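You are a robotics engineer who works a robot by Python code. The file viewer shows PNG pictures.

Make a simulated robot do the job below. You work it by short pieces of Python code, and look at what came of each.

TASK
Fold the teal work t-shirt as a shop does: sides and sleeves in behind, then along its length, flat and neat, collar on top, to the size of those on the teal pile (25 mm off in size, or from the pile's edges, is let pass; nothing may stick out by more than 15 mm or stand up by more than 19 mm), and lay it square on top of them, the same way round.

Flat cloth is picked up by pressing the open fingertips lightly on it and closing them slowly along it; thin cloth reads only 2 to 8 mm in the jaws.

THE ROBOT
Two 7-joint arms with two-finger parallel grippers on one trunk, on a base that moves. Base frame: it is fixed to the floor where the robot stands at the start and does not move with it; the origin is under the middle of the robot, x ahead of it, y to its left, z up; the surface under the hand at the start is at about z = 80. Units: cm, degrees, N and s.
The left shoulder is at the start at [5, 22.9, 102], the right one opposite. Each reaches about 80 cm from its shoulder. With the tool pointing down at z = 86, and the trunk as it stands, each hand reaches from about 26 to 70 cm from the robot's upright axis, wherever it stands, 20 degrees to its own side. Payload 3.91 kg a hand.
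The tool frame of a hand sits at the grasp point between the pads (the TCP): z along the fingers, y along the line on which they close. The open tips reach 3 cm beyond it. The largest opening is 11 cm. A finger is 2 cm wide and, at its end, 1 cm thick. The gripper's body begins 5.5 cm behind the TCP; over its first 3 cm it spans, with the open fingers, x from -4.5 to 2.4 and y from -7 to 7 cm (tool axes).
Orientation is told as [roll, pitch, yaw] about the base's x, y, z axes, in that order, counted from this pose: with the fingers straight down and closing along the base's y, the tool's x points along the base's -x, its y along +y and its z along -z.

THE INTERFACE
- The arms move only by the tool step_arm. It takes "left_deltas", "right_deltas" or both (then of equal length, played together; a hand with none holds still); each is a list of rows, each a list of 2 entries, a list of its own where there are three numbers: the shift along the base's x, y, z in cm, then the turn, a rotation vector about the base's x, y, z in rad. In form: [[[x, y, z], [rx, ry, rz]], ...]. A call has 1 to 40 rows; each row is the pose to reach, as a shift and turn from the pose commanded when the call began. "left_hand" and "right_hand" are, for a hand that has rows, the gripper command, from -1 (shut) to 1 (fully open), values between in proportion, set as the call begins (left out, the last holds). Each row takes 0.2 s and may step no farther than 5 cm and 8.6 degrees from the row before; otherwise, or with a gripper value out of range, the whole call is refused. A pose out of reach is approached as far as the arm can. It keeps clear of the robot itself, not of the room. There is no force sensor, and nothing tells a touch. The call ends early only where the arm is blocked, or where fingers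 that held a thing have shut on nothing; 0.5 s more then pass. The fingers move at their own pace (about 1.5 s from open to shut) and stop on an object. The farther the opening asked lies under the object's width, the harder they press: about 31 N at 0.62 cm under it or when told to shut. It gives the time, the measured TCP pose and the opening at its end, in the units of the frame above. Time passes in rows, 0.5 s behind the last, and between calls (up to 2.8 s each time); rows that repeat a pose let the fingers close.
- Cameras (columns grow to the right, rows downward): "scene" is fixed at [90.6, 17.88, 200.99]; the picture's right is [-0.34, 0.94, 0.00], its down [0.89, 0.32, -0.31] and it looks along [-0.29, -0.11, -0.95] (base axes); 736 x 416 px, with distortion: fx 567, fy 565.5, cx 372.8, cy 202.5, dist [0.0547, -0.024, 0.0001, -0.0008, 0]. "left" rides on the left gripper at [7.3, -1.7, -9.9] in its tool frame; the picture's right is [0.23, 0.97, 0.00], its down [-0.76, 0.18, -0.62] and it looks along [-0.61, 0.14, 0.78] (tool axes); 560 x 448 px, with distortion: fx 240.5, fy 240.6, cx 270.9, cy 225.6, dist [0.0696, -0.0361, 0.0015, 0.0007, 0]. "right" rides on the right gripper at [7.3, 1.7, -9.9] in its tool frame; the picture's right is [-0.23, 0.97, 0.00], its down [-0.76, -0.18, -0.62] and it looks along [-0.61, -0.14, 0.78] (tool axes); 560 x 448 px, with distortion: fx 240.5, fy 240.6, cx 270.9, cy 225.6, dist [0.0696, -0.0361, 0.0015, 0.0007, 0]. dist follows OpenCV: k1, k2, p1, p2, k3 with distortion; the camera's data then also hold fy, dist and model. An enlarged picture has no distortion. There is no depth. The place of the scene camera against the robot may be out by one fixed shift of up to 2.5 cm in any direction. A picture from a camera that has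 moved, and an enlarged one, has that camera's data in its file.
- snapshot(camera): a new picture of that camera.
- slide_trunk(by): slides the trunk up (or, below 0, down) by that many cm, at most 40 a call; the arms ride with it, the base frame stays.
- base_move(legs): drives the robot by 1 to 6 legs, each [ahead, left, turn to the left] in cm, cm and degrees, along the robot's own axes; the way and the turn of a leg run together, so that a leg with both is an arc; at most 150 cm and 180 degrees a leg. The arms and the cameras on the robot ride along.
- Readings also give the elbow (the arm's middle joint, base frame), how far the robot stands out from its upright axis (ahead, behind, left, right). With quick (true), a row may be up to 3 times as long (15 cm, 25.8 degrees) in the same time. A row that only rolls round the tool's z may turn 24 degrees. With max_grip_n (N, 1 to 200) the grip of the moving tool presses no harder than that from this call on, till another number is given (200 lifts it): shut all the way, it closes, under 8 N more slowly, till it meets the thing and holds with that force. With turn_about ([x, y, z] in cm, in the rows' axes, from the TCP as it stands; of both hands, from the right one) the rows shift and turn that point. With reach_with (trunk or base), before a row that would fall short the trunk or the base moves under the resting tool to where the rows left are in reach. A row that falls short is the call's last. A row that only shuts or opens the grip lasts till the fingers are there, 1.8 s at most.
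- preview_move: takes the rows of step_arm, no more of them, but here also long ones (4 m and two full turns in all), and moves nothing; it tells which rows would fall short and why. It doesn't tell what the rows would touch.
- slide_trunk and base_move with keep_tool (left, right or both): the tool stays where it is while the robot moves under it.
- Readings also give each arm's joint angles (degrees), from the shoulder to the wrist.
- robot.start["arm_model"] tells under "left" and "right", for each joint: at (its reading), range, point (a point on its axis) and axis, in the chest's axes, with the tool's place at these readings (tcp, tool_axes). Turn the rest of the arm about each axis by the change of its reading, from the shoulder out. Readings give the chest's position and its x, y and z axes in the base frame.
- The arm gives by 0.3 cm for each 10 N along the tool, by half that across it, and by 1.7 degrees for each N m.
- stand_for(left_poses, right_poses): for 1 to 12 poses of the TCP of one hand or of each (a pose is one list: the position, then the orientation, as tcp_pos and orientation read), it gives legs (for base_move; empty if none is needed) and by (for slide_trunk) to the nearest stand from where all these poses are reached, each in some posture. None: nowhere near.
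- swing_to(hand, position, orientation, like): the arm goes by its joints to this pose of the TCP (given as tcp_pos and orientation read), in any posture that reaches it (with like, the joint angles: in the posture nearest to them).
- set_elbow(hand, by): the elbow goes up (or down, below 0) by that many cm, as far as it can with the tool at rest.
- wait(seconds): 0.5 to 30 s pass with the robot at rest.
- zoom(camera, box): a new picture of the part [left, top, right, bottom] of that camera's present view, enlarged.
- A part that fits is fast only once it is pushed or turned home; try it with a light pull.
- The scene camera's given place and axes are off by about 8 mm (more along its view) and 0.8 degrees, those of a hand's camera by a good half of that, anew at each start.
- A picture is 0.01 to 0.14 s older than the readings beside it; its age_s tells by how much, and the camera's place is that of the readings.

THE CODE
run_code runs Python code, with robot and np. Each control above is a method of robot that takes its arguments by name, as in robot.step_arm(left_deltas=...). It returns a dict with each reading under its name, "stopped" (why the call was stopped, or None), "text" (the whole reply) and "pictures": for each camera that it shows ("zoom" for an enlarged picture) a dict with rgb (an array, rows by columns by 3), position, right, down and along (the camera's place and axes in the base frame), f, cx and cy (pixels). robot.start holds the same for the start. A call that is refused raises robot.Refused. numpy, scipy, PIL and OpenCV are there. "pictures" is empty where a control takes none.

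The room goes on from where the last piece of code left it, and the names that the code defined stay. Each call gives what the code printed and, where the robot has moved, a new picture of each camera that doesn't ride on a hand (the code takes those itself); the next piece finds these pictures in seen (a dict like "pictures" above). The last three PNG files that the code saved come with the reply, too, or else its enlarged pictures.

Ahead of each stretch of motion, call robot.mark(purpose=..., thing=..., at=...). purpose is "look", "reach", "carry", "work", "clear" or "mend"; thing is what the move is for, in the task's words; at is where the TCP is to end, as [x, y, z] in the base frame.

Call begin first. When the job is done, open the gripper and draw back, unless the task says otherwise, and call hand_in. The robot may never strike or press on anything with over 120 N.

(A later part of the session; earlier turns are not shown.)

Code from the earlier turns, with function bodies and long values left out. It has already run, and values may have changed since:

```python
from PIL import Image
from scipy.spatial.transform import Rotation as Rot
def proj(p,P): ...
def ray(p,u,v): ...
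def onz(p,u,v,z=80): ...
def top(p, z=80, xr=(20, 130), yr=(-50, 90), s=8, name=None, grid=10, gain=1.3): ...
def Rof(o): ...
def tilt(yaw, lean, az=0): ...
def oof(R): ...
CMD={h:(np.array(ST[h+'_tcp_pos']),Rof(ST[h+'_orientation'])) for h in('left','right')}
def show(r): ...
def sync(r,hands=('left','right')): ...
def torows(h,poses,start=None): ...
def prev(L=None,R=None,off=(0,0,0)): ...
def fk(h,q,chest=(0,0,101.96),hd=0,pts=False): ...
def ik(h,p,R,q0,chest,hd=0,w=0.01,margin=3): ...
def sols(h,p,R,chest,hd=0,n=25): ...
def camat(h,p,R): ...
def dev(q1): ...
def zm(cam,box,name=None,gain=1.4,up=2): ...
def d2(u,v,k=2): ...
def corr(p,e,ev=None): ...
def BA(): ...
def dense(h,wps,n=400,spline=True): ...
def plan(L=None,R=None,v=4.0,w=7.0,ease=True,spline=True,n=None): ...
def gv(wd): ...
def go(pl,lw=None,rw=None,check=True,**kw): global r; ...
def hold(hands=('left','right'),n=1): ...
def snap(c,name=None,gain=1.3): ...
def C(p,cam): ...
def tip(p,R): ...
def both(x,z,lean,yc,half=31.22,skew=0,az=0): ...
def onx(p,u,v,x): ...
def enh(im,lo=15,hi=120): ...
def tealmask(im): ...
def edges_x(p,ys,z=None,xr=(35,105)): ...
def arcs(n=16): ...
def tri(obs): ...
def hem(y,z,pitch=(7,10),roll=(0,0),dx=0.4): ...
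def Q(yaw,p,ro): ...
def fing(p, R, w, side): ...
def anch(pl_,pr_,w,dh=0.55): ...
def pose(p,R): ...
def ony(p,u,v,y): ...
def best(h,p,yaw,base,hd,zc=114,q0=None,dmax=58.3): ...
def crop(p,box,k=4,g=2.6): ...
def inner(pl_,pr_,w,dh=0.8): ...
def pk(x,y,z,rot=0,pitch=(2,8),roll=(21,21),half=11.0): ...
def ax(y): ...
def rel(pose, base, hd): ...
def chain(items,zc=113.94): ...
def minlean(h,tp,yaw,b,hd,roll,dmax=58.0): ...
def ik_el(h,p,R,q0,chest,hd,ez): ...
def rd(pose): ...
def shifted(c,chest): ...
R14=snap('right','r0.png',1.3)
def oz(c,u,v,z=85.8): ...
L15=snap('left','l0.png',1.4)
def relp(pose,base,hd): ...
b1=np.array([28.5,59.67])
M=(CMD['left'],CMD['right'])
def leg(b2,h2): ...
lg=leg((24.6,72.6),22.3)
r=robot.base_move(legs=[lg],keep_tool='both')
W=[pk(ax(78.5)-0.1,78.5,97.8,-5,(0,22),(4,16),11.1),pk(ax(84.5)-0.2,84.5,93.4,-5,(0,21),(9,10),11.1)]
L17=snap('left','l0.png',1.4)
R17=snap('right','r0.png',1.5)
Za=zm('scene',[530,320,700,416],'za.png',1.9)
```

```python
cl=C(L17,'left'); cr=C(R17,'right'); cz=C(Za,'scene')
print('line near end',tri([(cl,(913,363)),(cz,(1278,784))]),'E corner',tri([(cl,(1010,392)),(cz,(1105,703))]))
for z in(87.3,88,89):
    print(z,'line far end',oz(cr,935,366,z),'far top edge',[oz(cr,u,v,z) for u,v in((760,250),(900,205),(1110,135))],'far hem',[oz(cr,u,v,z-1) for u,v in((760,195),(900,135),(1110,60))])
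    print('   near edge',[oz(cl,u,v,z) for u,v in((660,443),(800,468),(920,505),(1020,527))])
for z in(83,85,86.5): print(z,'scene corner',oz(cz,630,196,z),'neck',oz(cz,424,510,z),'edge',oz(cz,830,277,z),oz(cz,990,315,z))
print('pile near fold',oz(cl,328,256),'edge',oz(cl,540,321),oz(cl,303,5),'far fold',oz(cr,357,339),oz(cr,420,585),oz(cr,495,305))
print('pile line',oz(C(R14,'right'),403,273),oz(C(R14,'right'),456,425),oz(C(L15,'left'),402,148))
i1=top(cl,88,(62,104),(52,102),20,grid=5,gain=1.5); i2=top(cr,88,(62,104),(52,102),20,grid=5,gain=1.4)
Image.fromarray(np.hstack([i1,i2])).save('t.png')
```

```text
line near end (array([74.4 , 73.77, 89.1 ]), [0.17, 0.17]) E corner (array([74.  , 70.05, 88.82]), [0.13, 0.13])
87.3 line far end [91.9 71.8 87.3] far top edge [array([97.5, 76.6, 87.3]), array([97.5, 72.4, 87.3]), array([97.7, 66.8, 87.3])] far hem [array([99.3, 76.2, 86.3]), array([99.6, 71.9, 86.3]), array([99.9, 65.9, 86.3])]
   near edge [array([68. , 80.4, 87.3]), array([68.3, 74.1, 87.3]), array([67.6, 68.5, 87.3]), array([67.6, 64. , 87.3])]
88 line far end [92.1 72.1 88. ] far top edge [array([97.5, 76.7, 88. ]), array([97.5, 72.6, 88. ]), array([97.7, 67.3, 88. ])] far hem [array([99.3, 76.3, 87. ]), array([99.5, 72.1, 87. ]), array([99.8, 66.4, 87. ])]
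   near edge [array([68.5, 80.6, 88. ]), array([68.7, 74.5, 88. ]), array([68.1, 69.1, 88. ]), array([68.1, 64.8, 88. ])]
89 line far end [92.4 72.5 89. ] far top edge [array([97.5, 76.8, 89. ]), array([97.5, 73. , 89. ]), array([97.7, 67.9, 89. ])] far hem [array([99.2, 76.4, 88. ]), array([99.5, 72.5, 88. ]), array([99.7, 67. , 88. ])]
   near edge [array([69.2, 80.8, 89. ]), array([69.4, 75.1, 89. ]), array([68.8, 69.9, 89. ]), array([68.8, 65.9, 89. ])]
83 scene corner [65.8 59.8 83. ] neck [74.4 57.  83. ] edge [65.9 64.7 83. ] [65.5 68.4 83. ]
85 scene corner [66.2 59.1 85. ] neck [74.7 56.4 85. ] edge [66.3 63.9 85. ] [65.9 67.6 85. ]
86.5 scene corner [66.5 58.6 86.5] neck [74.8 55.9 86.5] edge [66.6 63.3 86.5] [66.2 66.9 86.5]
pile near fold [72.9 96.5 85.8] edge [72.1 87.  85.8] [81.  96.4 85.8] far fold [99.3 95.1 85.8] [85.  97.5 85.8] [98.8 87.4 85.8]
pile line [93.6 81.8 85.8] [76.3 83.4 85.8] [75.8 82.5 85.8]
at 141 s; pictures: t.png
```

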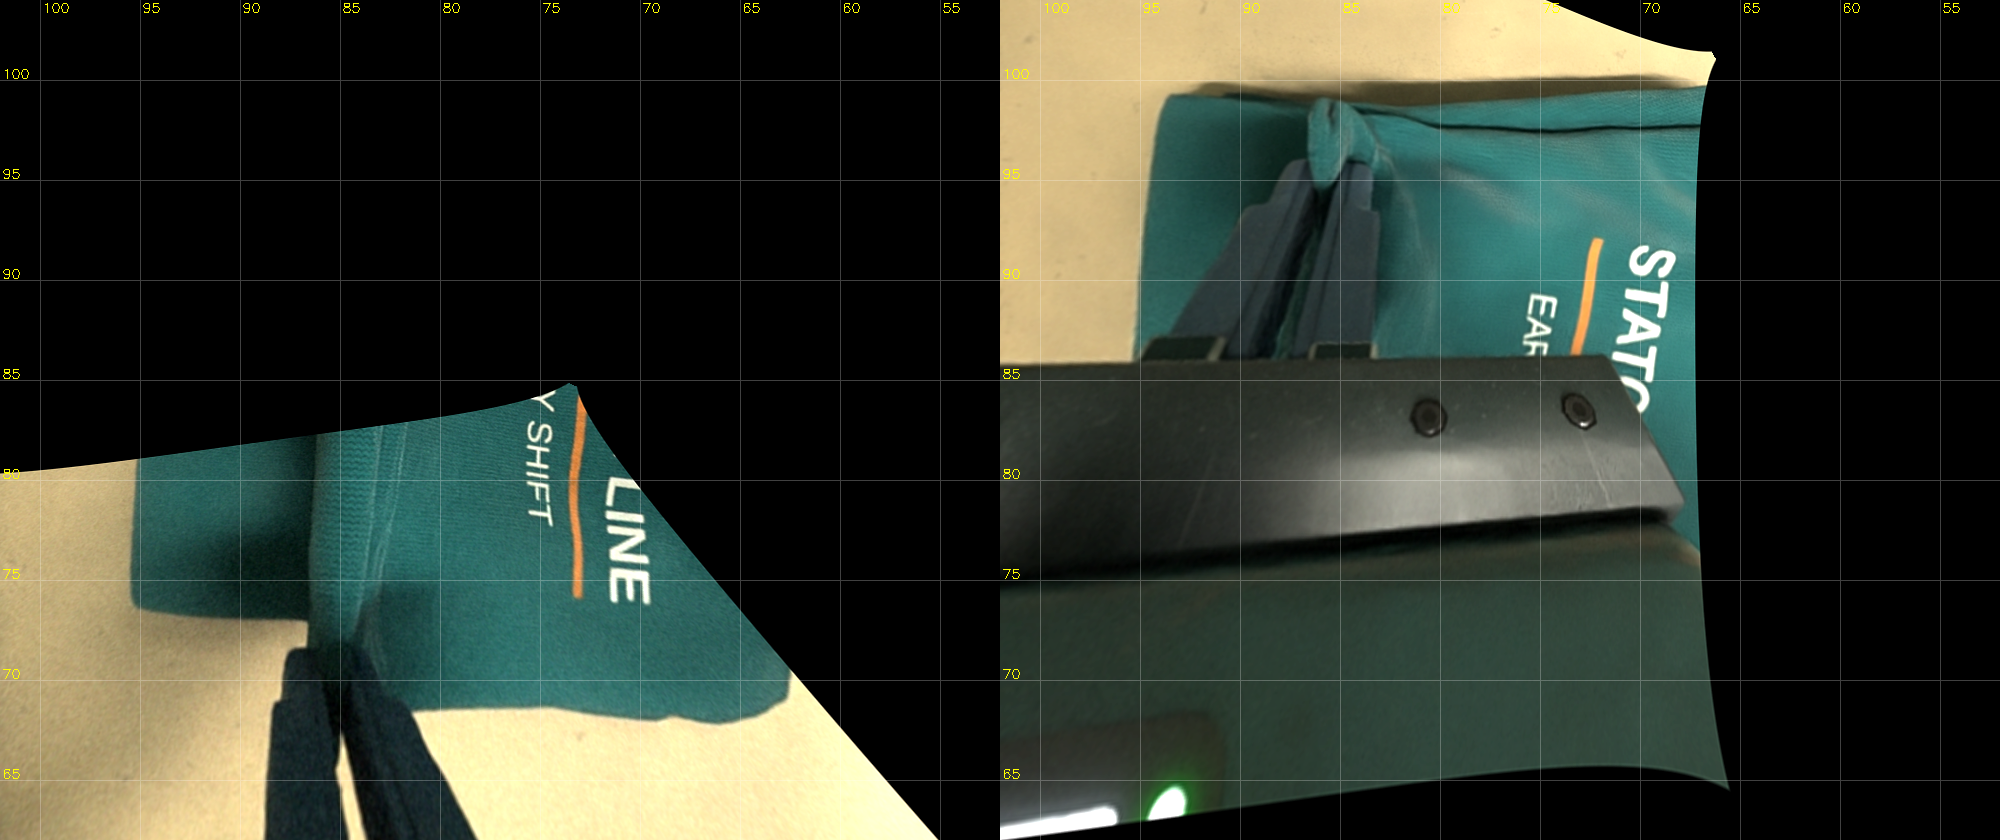

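```python
for n in ['S1','S2','S3','S4','S5','Snow','S_','Zs','Zr','Zp']:
    p=globals().get(n)
    if isinstance(p,dict) and 'rgb' in p: print(n,p['rgb'].shape,np.round(p['position'],1),p.get('f'))
ims=[top(C(globals()[n],'scene'),81,(38,100),(-25,70),8,grid=5,gain=1.8) for n in('S2','S3','S4','S5')]
Image.fromarray(np.vstack([np.hstack(ims[:2]),np.hstack(ims[2:])])).save('t.png')
import os; print(sorted(os.listdir('.')))
```

```text
S1 (416, 736, 3) [ 90.6  17.9 201. ] 567.0
S2 (416, 736, 3) [ 90.6  17.9 201. ] 567.0
S3 (416, 736, 3) [ 90.6  17.9 201. ] 567.0
S4 (416, 736, 3) [ 90.6  17.9 201. ] 567.0
S5 (416, 736, 3) [ 90.6  17.9 201. ] 567.0
Snow (416, 736, 3) [ 90.6  17.9 201. ] 567.0
S_ (416, 736, 3) [ 90.6  17.9 201. ] 567.0
Zs (416, 736, 3) [ 90.6  17.9 201. ] 1208.7
Zr (445, 560, 3) [ 92.2  15.6 129. ] 682.1
Zp (445, 560, 3) [ 91.5  16.3 130.2] 751.1
['.link', '.mark', '.new', '.shown', 'a.png', 'b.png', 'c.png', 'c0.png', 'l0.png', 'left0.png', 'now.json', 'pics', 'printed.txt', 'r0.png', 'right0.png', 's0.png', 'scene0.png', 'st.png', 'st2.png', 't.png', 'za.png', 'zb.png', 'zc.png']
at 141 s; pictures: t.png
```

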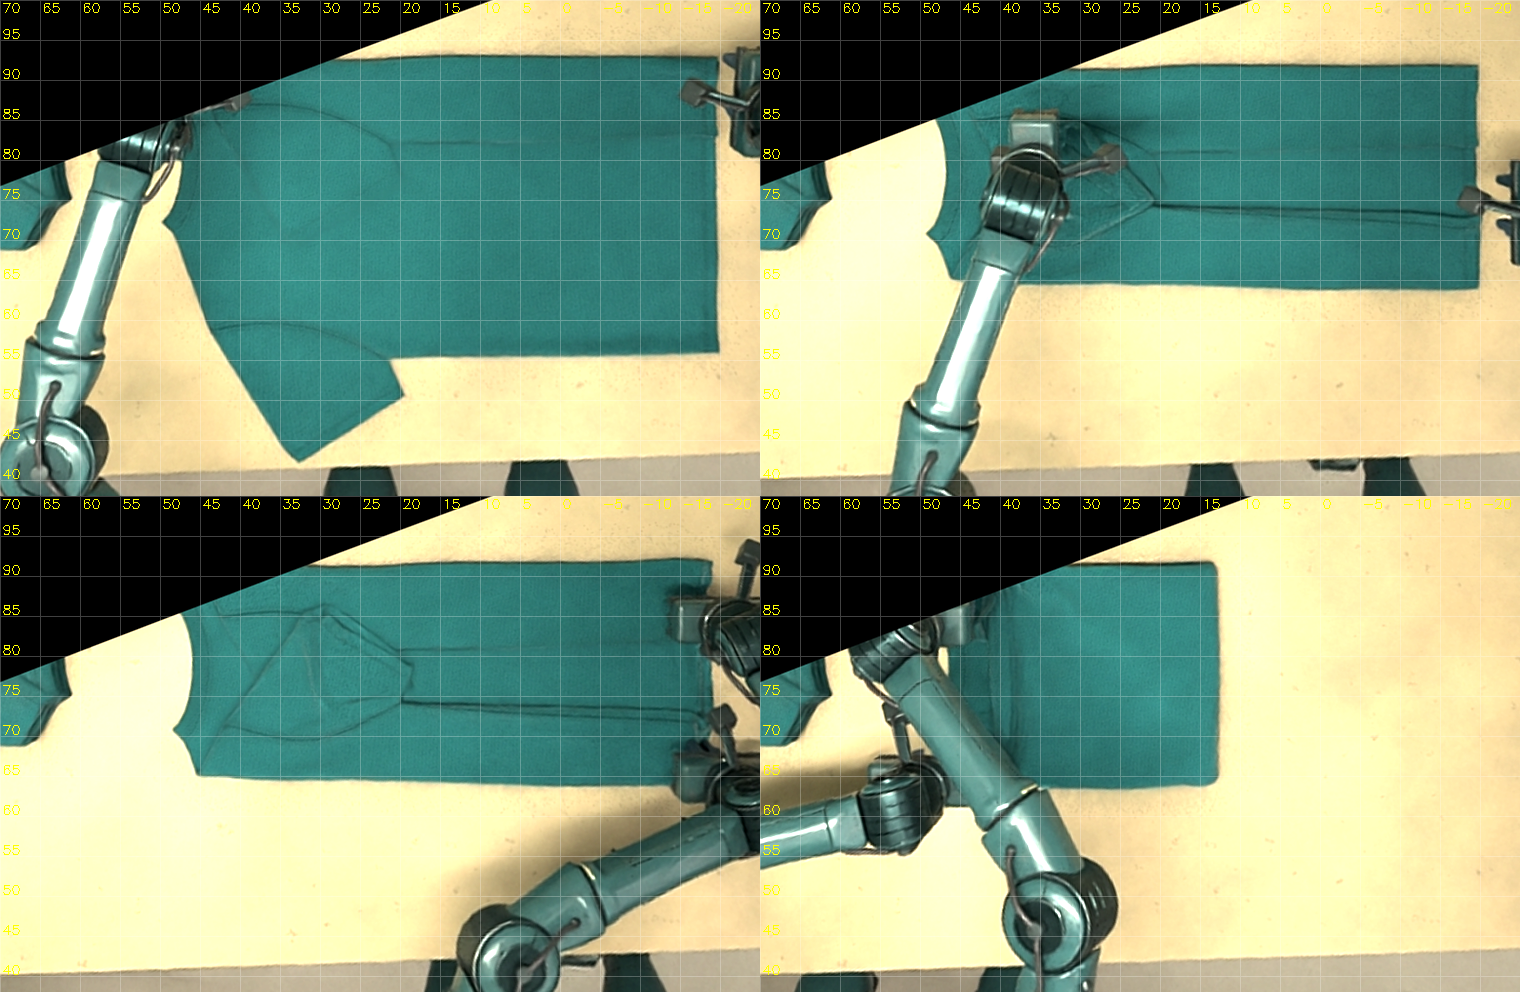

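```python
b2=(24.57,72.67); h2=22.3; b3=(24.5,57.5); b4=(23.0,29.5)
U=[pk(83.2,79.5,101,-5,(0,19),(4,12),11.1),pk(79.5,76,111,-5,(0,14),(0,14),11.1),pk(76.3,75.5,120.3,-5,(0,12),(0,14),11.1)]
T=pk(76.3,75.5,120.3,-5,(0,20),(0,20),11.1)
items=[(w,b2,h2) for w in U[:2]]+[(T,b2,h2),(T,(24.5,65),11),(T,b3,0)]
D=[pk(74.8,47.5,120.3,-5,(0,20),(0,20),11.1),pk(74.6,45,113.5,-5,(0,18),(0,16),11.1),pk(73.5,33,101.5,-5,(0,10),(0,8),11.1),pk(72.4,21,90,-5,(0,6),(0,4),11.1),pk(71.7,12.5,82.6,-5,(0,6),(0,0),11.1)]
items+=[(w,b4,0) for w in D]
chain(items)
print(prev([relp(w[0],b,hd) for w,b,hd in items],[relp(w[1],b,hd) for w,b,hd in items]))
```

```text
b [24.6 72.7]  22.3 | l [ 72.  80. 104.] e 0.0 0.0 q [106 -10 -96  60 -75  93  42] elb [ 50. 100. 122.] | r [ 93.  78. 104.] e 0.0 0.0 q [ 107   29 -107   64  -84   70   64] elb [ 68.  51. 121.] 
b [24.6 72.7]  22.3 | l [ 68.  77. 114.] e 0.0 0.0 q [115 -11 -87  60 -67 100  46] elb [ 49.  99. 127.] | r [ 90.  74. 114.] e 0.0 0.0 q [ 116   35 -102   67  -76   82   61] elb [ 66.  48. 125.] 
b [24.6 72.7]  22.3 | l [ 65.  77. 123.] e 0.0 0.0 q [125 -12 -81  54 -62 110  46] elb [ 46.  97. 131.] | r [ 86.  74. 123.] e 0.0 0.0 q [126  39 -99  74 -77  85  68] elb [ 64.  45. 129.] 
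b [24.5 65. ]  11.0 | l [ 65.  77. 123.] e 0.0 0.0 q [123  15 -83  76 -61 111  53] elb [ 49.  99. 131.] | r [ 86.  74. 123.] e 0.0 0.0 q [120   7 -95  45 -74  82  60] elb [ 61.  47. 129.] 
b [24.5 57.5]   0.0 | l [ 65.  77. 123.] e 0.0 0.0 q [129  40 -92  91 -58 112  52] elb [ 49.  99. 130.] | r [ 86.  74. 123.] e 3.4 4.0 q [117 -20 -90  21 -74  78  53] elb [ 55.  47. 127.] 
b [23.  29.5]   0.0 | l [ 64.  49. 123.] e 0.0 0.0 q [129  40 -92  91 -58 112  52] elb [ 47.  71. 130.] | r [ 85.  46. 123.] e 3.4 4.0 q [117 -20 -90  21 -74  78  53] elb [ 53.  19. 127.] 
b [23.  29.5]   0.0 | l [ 64.  46. 116.] e 0.0 0.0 q [124  41 -94 101 -61 103  58] elb [ 49.  71. 128.] | r [ 85.  43. 116.] e 1.7 2.0 q [112 -20 -91  21 -78  80  51] elb [ 54.  19. 124.] 
b [23.  29.5]   0.0 | l [ 62.  34. 104.] e 0.0 0.0 q [113  24 -99 105 -70  85  74] elb [ 55.  63. 125.] | r [ 84.  32. 105.] e 0.0 0.0 q [103  -1 -97  45 -79  82  51] elb [ 58.   9. 120.] 
b [23.  29.5]   0.0 | l [61. 22. 93.] e 0.0 0.0 q [ 101    1 -105   92  -79   75   83] elb [ 59.  51. 119.] | r [83. 20. 93.] e 0.0 0.0 q [  94   17 -103   62  -83   75   49] elb [ 58.  -0. 116.] 
b [23.  29.5]   0.0 | l [61. 14. 85.] e 0.0 0.0 q [  91  -16 -110   72  -83   71   82] elb [ 57.  42. 114.] | r [82. 11. 86.] e 0.0 0.0 q [  89   25 -107   65  -88   69   45] elb [ 57.  -5. 113.] 
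right hand would fall short: row 5, 6, 7, 8 (row 5: the arm is stretched; short by 9.1 cm and 5.0 degrees; another posture of the arm reaches the last pose; with reach_with the robot looks for a place from which the rows are in reach)
at 141 s; pictures: scene
```

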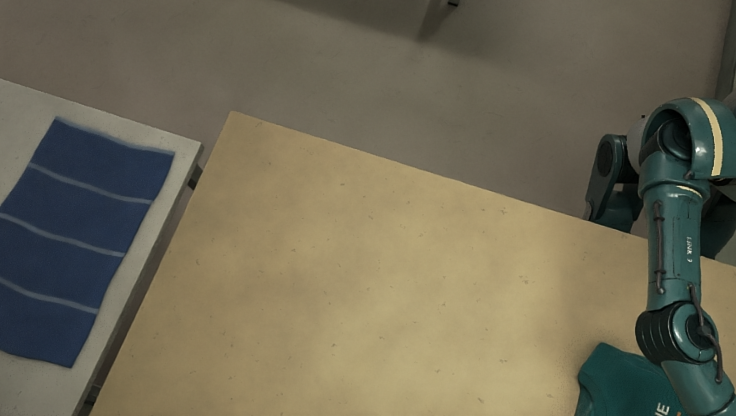

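```python
b3=(26.5,59.5); b4=(25.5,31)
T=pk(73.5,75,120.3,-4,(0,18),(2,24),11.1)
U=[pk(83.0,79.5,100.5,-5,(0,19),(4,12),11.1),pk(79.5,76,111,-5,(0,17),(2,18),11.1),T]
items=[(w,b2,h2) for w in U]+[(T,(25.5,66),11),(T,b3,0)]
D=[pk(73.3,45,114.5,-4,(0,16),(2,20),11.1),pk(72.6,33,101.5,-4,(0,10),(0,10),11.1),pk(71.8,21.5,90,-4,(0,6),(-4,0),11.1),pk(71.2,12.5,82.6,-4,(0,6),(-10,-10),11.1)]
items+=[(w,b4,0) for w in D]
chain(items)
print(prev([relp(w[0],b,hd) for w,b,hd in items],[relp(w[1],b,hd) for w,b,hd in items]))
```

```text
b [24.6 72.7]  22.3 | l [ 72.  80. 103.] e 0.0 0.0 q [105 -10 -96  61 -75  92  43] elb [ 50. 100. 122.] | r [ 93.  78. 103.] e 0.0 0.0 q [ 107   29 -107   65  -85   69   65] elb [ 68.  51. 121.] 
b [24.6 72.7]  22.3 | l [ 68.  77. 114.] e 0.0 0.0 q [116 -12 -88  59 -68 101  46] elb [ 49.  98. 127.] | r [ 90.  74. 114.] e 0.0 0.0 q [ 117   39 -102   73  -78   77   64] elb [ 66.  46. 125.] 
b [24.6 72.7]  22.3 | l [ 62.  76. 123.] e 0.0 0.0 q [126 -10 -80  61 -60 109  53] elb [ 46.  98. 132.] | r [ 84.  73. 123.] e 0.0 0.0 q [126  44 -97  82 -74  83  70] elb [ 63.  42. 128.] 
b [25.5 66. ]  11.0 | l [ 62.  76. 123.] e 0.0 0.0 q [125  15 -82  84 -58 110  62] elb [ 49. 100. 131.] | r [ 84.  73. 123.] e 0.0 0.0 q [121  17 -94  63 -71  79  68] elb [ 62.  42. 130.] 
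b [26.5 59.5]   0.0 | l [ 62.  76. 123.] e 0.0 0.0 q [131  39 -88 100 -53 112  64] elb [ 51. 100. 131.] | r [ 84.  73. 123.] e 0.1 0.1 q [119 -15 -90  29 -68  81  56] elb [ 57.  47. 128.] 
b [25.5 31. ]   0.0 | l [ 62.  46. 117.] e 0.0 0.0 q [126  39 -91 106 -58 104  67] elb [ 51.  72. 129.] | r [ 83.  43. 117.] e 0.0 0.0 q [115 -12 -93  35 -70  79  56] elb [ 58.  17. 126.] 
b [25.5 31. ]   0.0 | l [ 62.  34. 104.] e 0.0 0.0 q [113  22 -97 110 -69  85  82] elb [ 58.  64. 125.] | r [ 83.  32. 105.] e 0.0 0.0 q [ 107    8 -102   63  -74   76   59] elb [ 60.   6. 123.] 
b [25.5 31. ]   0.0 | l [61. 23. 93.] e 0.0 0.0 q [ 100    2 -104   99  -82   71   90] elb [ 61.  53. 119.] | r [83. 21. 93.] e 0.0 0.0 q [ 100   19 -111   72  -80   73   55] elb [ 60.  -0. 119.] 
b [25.5 31. ]   0.0 | l [60. 14. 85.] e 0.0 0.0 q [  90  -12 -108   83  -88   62   90] elb [ 60.  46. 113.] | r [82. 12. 86.] e 0.0 0.0 q [  96   24 -119   74  -88   70   53] elb [ 60.  -3. 116.] 
every row is in reach
at 141 s; pictures: scene
```

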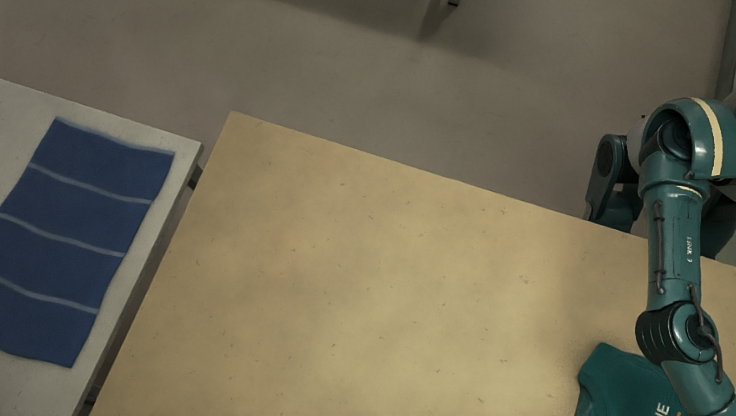

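```python
robot.mark(purpose='mend',thing='teal work t-shirt',at=[float(v) for v in T[0][0].round(1)])
go(plan(L=[w[0] for w in U],R=[w[1] for w in U],v=2.6,w=6))
if not r['stopped']:
    lg=leg(b3,0.0); print(lg)
    r=robot.base_move(legs=[lg],keep_tool='both'); sync(r); show(r)
    if r['stopped']: print(r['text'])
S18=snap('scene','s0.png',1.5); L18=snap('left','l0.png',1.4); R18=snap('right','r0.png',1.5)
```

```text
t 144.4 stopped None base [24.77, 72.49, 22.3] chest [24.58, 72.71, 114.03] out [57.0, 30.0, 30.0, 50.0]
  left [62.43, 75.84, 123.02] [-2.0, 0.0, 175.9] w 0.73 elb [44.51, 97.8, 133.61] q [130.2, -9.9, -87.0, 61.5, -53.7, 105.5, 50.4] cmd [ 62.42  75.74 123.1 ]
  right [83.51, 73.18, 123.1] [-24.7, 16.4, 168.6] w 0.59 elb [63.28, 42.29, 128.09] q [126.7, 43.6, -97.5, 82.2, -73.7, 82.9, 70.6] cmd [ 83.57  73.06 123.11]
[-0.68, -13.42, -22.3]
t 148.3 stopped None base [26.49, 59.66, 0.2] chest [26.48, 59.58, 114.01] out [63.0, 30.0, 47.0, 30.0]
  left [62.51, 75.84, 123.08] [-1.9, -0.3, 176.0] w 0.73 elb [50.2, 100.31, 131.19] q [132.8, 38.8, -91.0, 99.5, -52.1, 110.6, 62.7] cmd [ 62.51  75.84 123.08]
  right [83.5, 73.19, 123.08] [-24.8, 16.5, 168.3] w 0.59 elb [57.01, 47.01, 128.4] q [119.5, -15.8, -90.7, 28.1, -68.5, 81.0, 55.7] cmd [ 83.5   73.19 123.08]
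at 149 s; pictures: scene, s0.png, l0.png, r0.png
```

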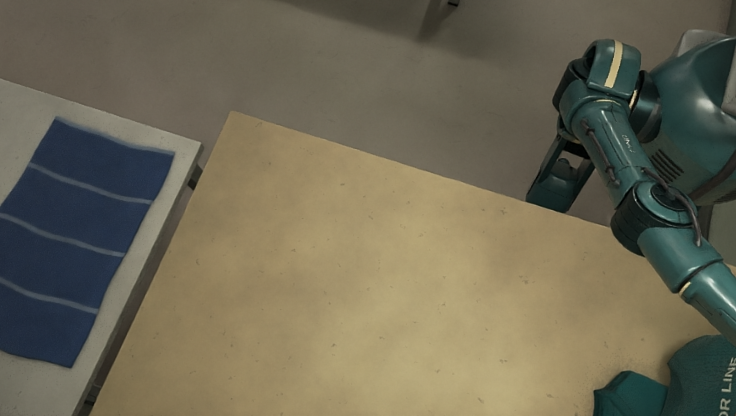

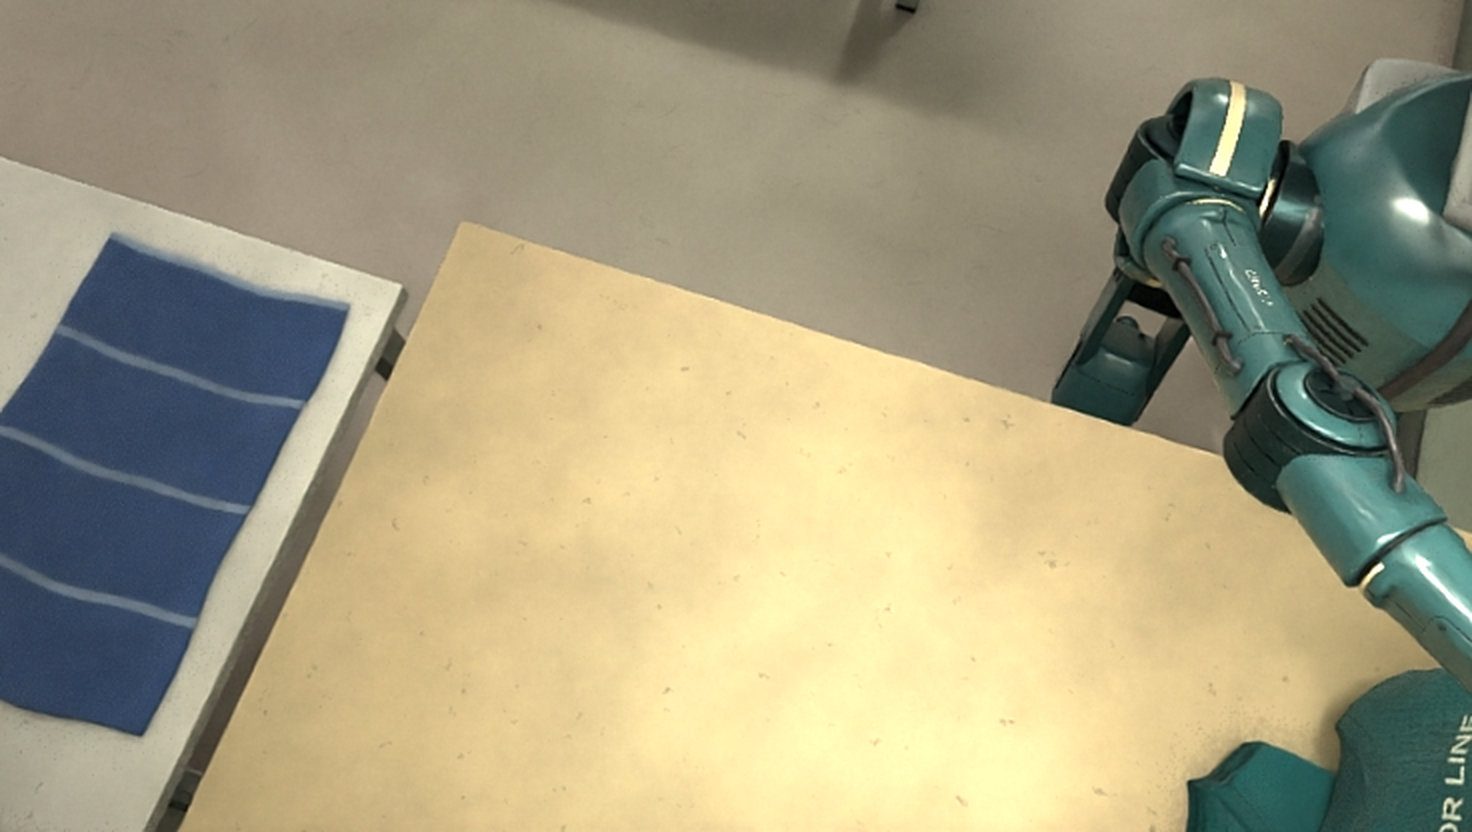

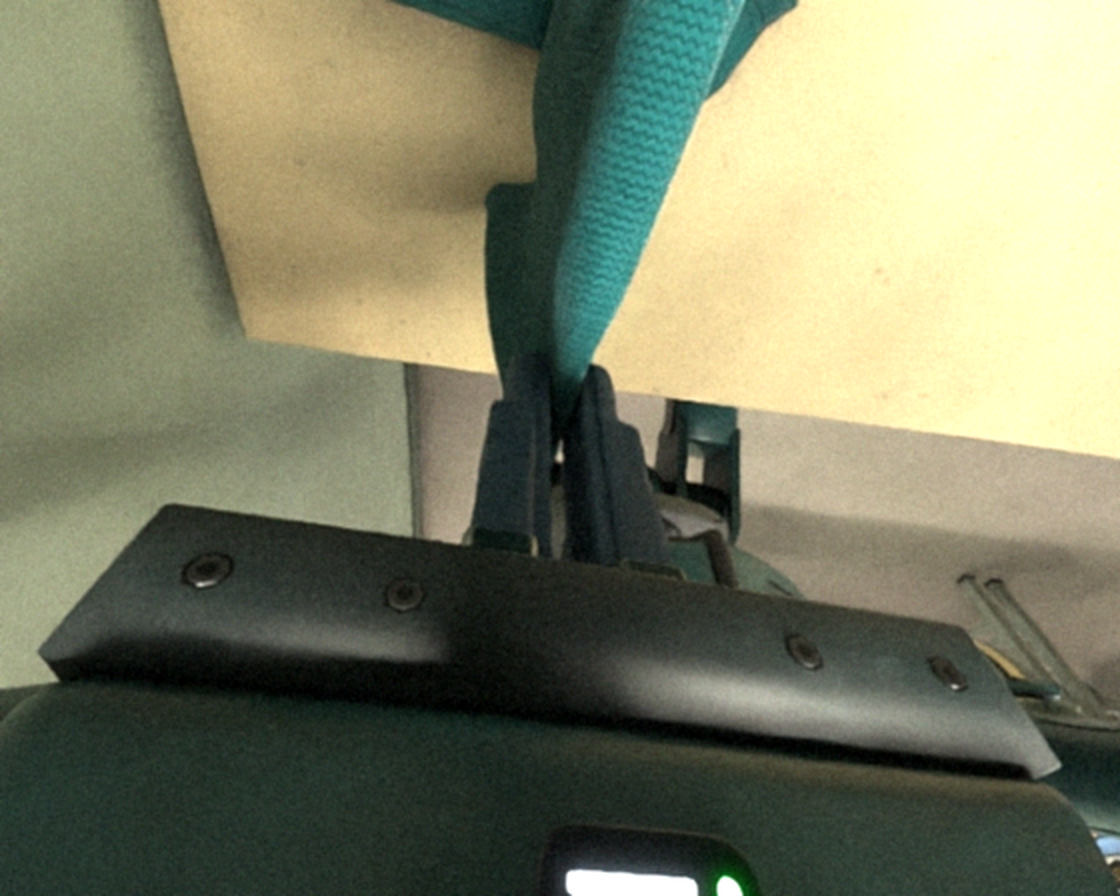

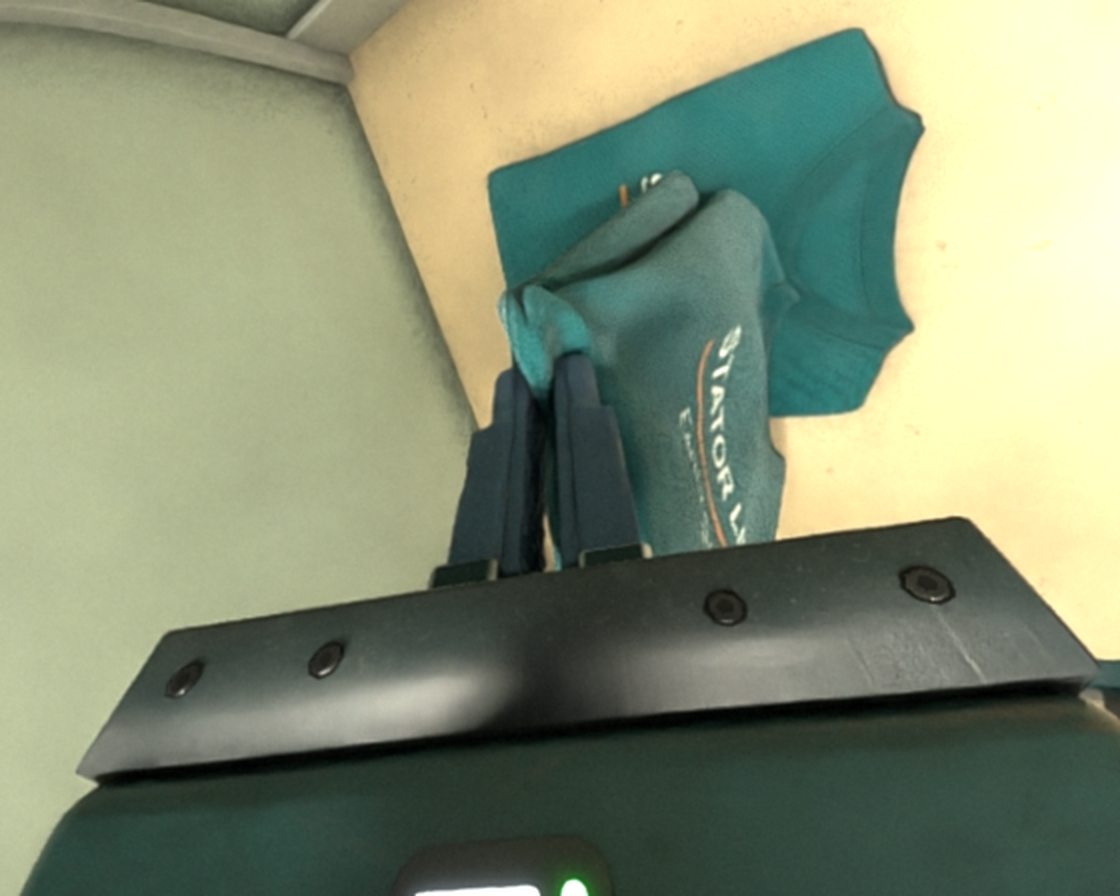

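```python
D=[pk(73.3,44.5,114.0,-4,(-2,16),(2,20),11.1),pk(72.6,33,101.8,-4,(-2,10),(0,10),11.1),pk(71.8,21.5,90.3,-4,(0,7),(0,2),11.1),pk(71.3,14.5,84.5,-4,(2,8),(0,0),11.1),pk(71.1,11.8,82.8,-4,(2,8),(2,2),11.1)]
robot.mark(purpose='mend',thing='teal work t-shirt',at=[float(v) for v in D[-1][0][0].round(1)])
r=robot.base_move(legs=[leg((25.5,30.5),0.0)]); sync(r); show(r)
if r['stopped']: print(r['text'])
else: go(plan(L=[w[0] for w in D],R=[w[1] for w in D],v=2.4,w=6))
S19=snap('scene','s0.png',1.5); L19=snap('left','l0.png',1.4); R19=snap('right','r0.png',1.5)
```

```text
t 152.6 stopped None base [25.02, 29.99, -0.1] chest [25.43, 30.16, 114.01] out [63.0, 30.0, 47.0, 30.0]
  left [61.57, 46.18, 123.02] [-1.9, -0.3, 175.7] w 0.73 elb [49.28, 70.8, 131.19] q [132.8, 38.8, -91.0, 99.5, -52.2, 110.5, 62.7] cmd [ 61.57  46.18 123.02]
  right [82.49, 43.41, 123.03] [-24.8, 16.5, 167.8] w 0.59 elb [55.91, 17.29, 128.4] q [119.5, -15.6, -90.7, 28.6, -68.6, 80.9, 56.1] cmd [ 82.49  43.41 123.03]
t 157.9 stopped None base [25.02, 29.97, -0.1] chest [25.42, 30.13, 113.84] out [65.0, 30.0, 30.0, 45.0]
  left [59.91, 12.58, 85.63] [-2.0, 1.6, 176.1] w 0.73 elb [58.72, 40.0, 115.52] q [94.8, -21.0, -112.5, 74.6, -80.3, 70.1, 89.5] cmd [59.92 12.55 85.6 ]
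  right [81.73, 10.88, 85.94] [-2.0, 8.1, 175.7] w 0.59 elb [57.42, -7.82, 115.09] q [94.4, 31.9, -114.4, 78.7, -86.9, 62.4, 50.5] cmd [81.75 10.88 85.97]
at 158 s; pictures: scene, s0.png, l0.png, r0.png
```

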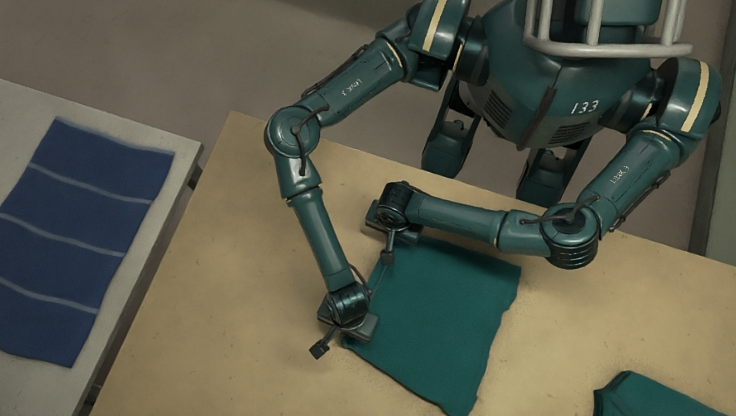

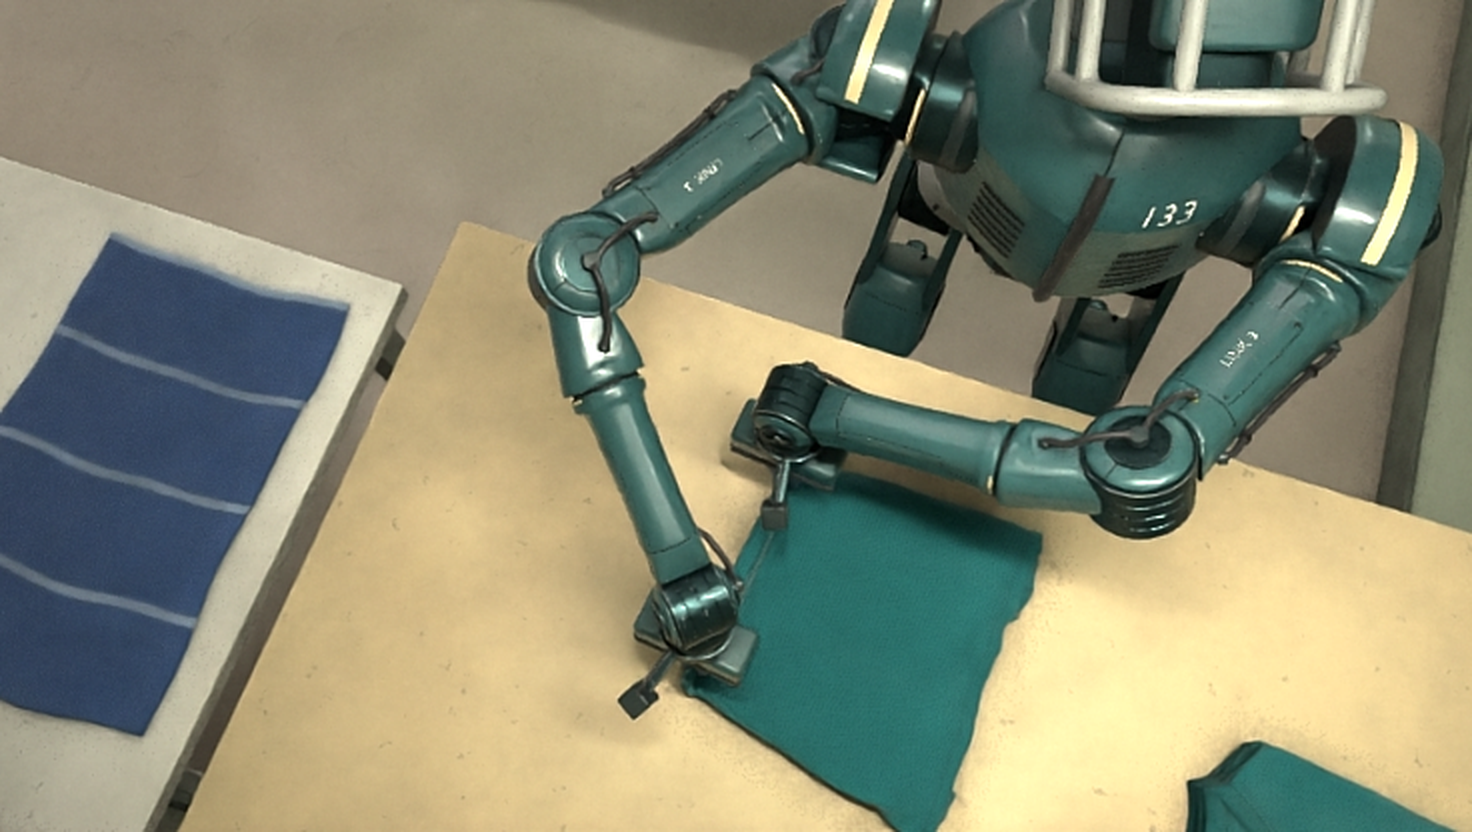

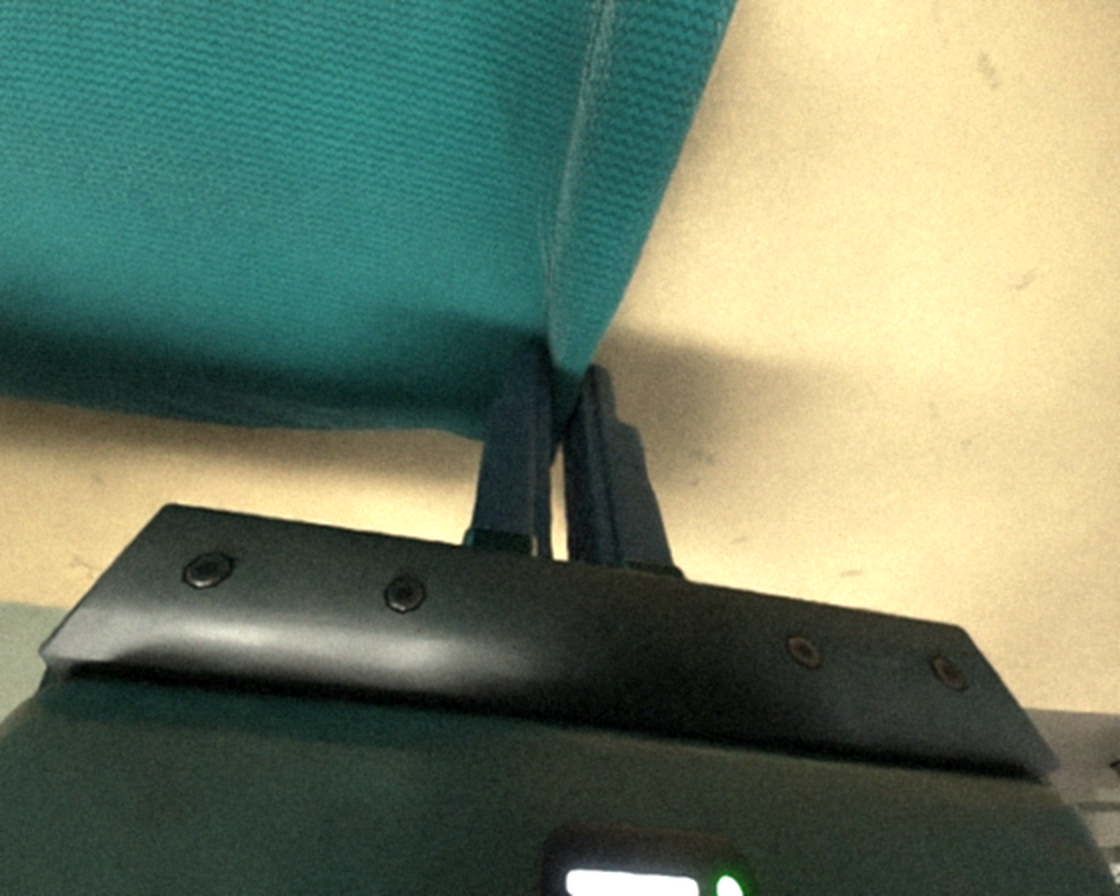

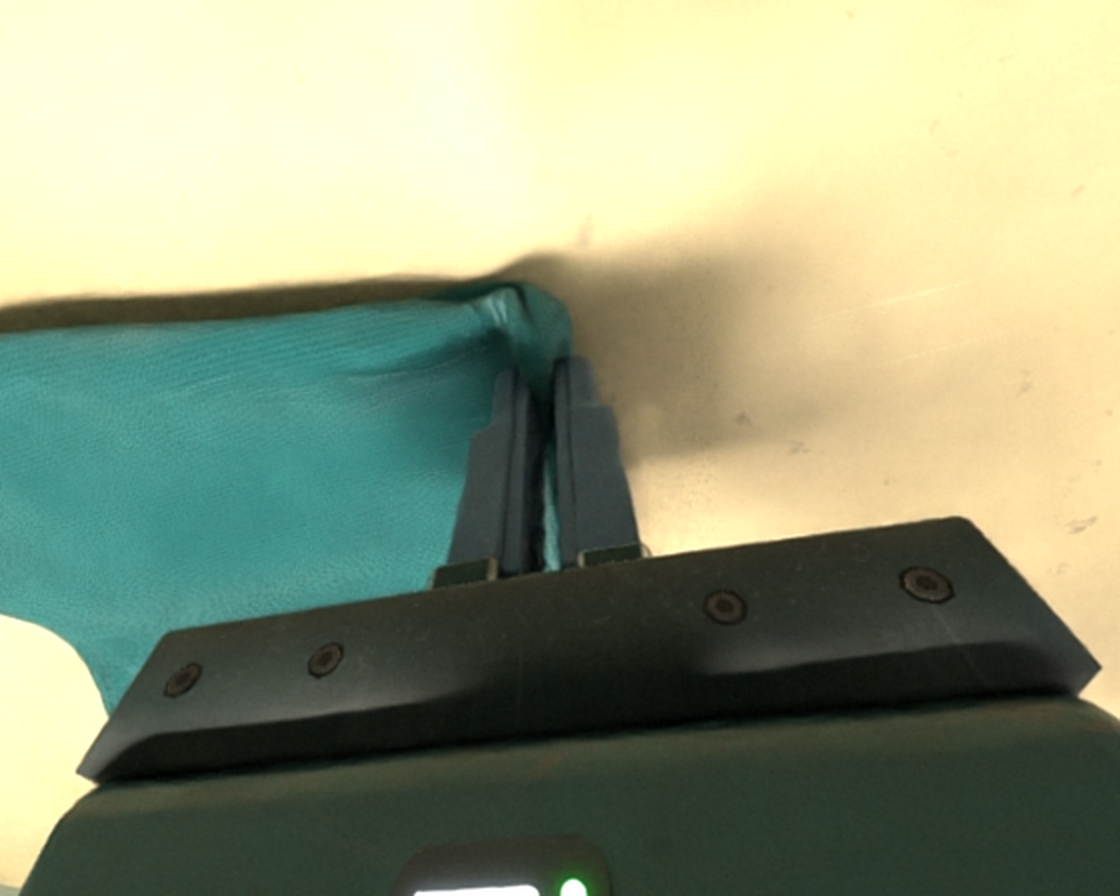

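```python
Za=zm('scene',[400,240,560,416],'za.png',2.0,up=2.4)
Zs=zm('scene',[320,220,560,416],None)
top(C(Zs,'scene'),81.5,(48,96),(2,54),20,'t.png',grid=5,gain=2.0)
Zc=zm('right',[0,130,200,380],'zc.png',1.3)
```

```text
at 158 s; pictures: za.png, t.png, zc.png
```

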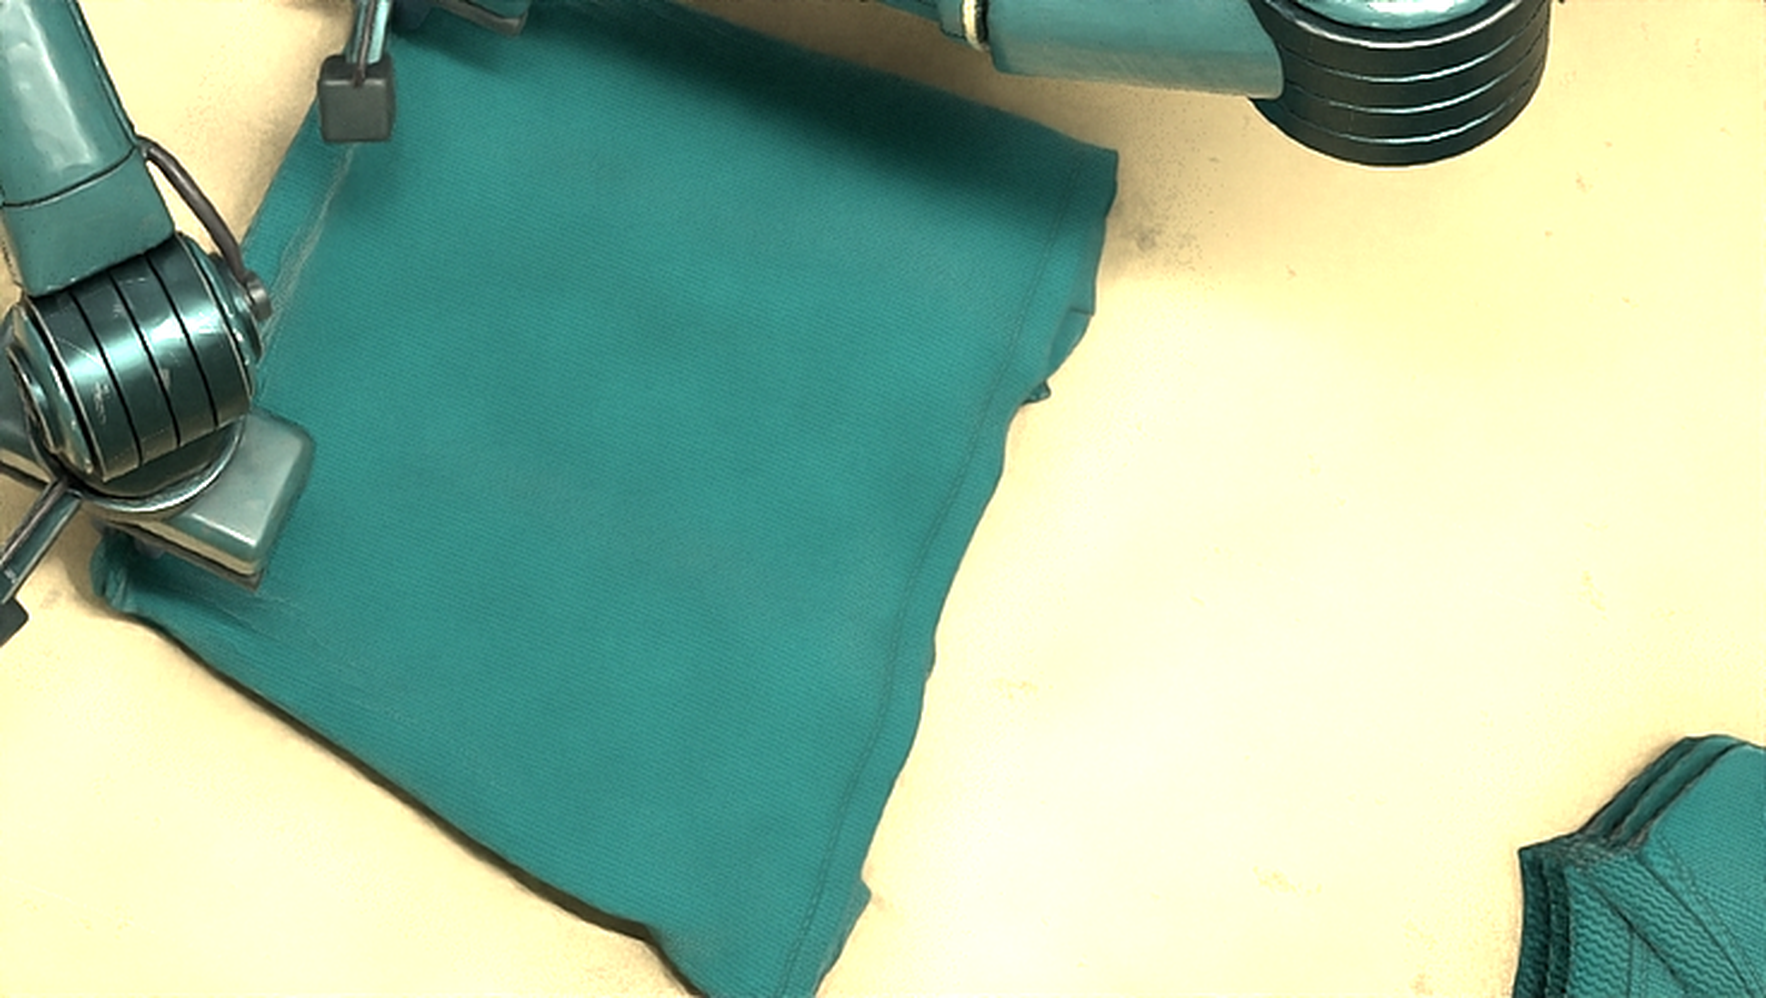

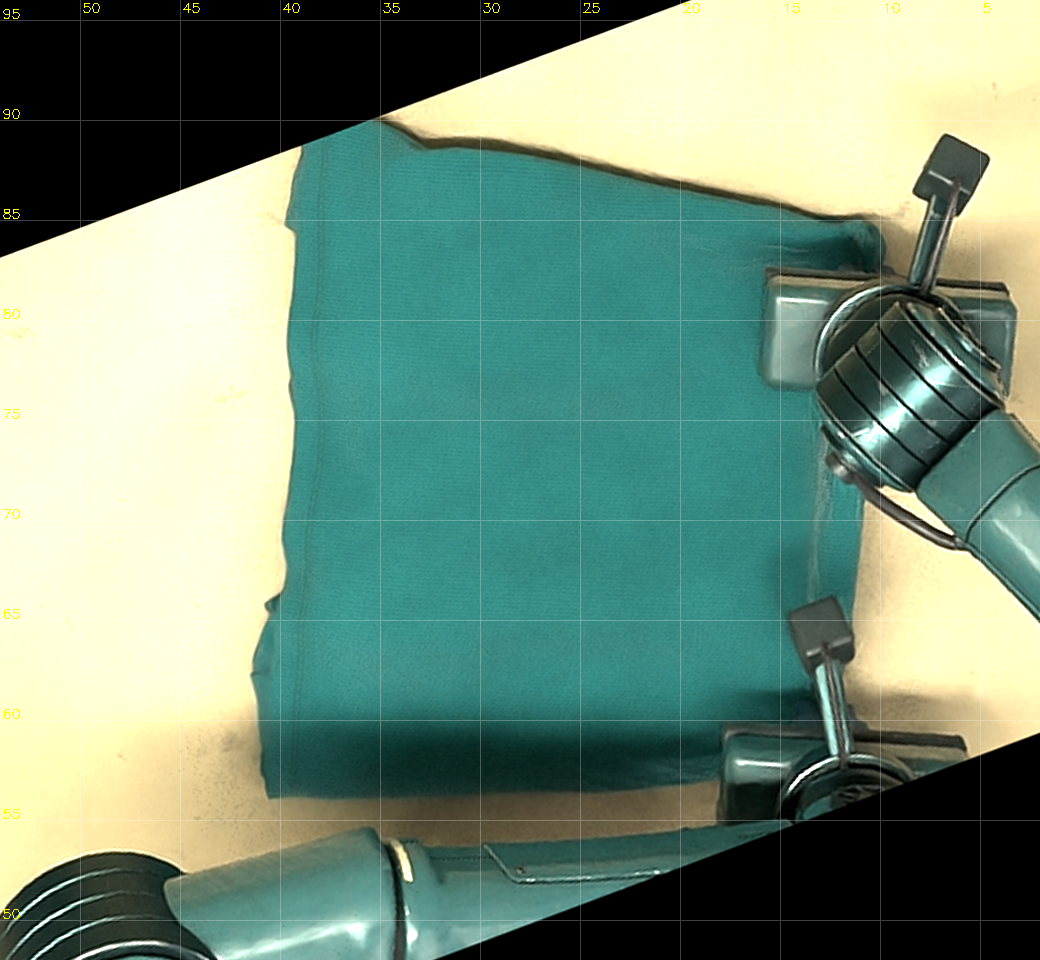

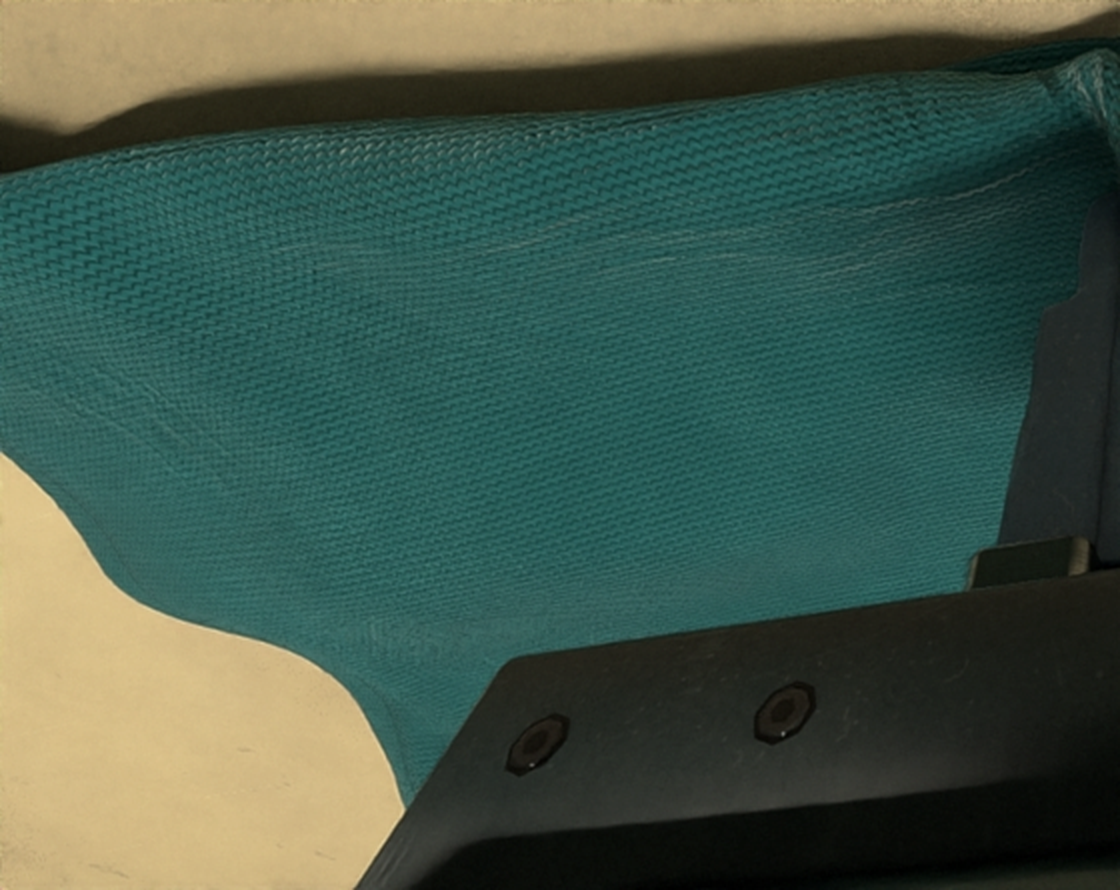

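```python
U=[pk(71.8,21.5,92,-4,(0,7),(0,2),11.1),pk(72.6,34,104.5,-4,(-2,10),(0,12),11.1),pk(73.2,47,114.8,-4,(-2,17),(4,27),11.1)]
robot.mark(purpose='mend',thing='teal work t-shirt',at=[float(v) for v in U[-1][0][0].round(1)])
go(plan(L=[w[0] for w in U],R=[w[1] for w in U],v=2.6,w=6))
S20=snap('scene','s0.png',1.5); L20=snap('left','l0.png',1.4); R20=snap('right','r0.png',1.5)
```

```text
t 162.6 stopped None base [25.02, 29.97, -0.1] chest [25.4, 30.12, 114.07] out [64.0, 30.0, 48.0, 30.0]
  left [62.22, 47.63, 117.61] [-3.9, -2.2, 175.9] w 0.73 elb [49.3, 72.2, 129.71] q [130.6, 42.2, -97.3, 106.0, -55.4, 105.5, 61.5] cmd [ 62.22  47.63 117.59]
  right [83.23, 44.91, 117.58] [-28.1, 14.9, 168.2] w 0.56 elb [57.78, 15.41, 125.79] q [113.3, -12.1, -91.0, 37.9, -70.6, 72.6, 59.8] cmd [ 83.31  44.92 117.56]
at 164 s; pictures: scene, s0.png, l0.png, r0.png
```

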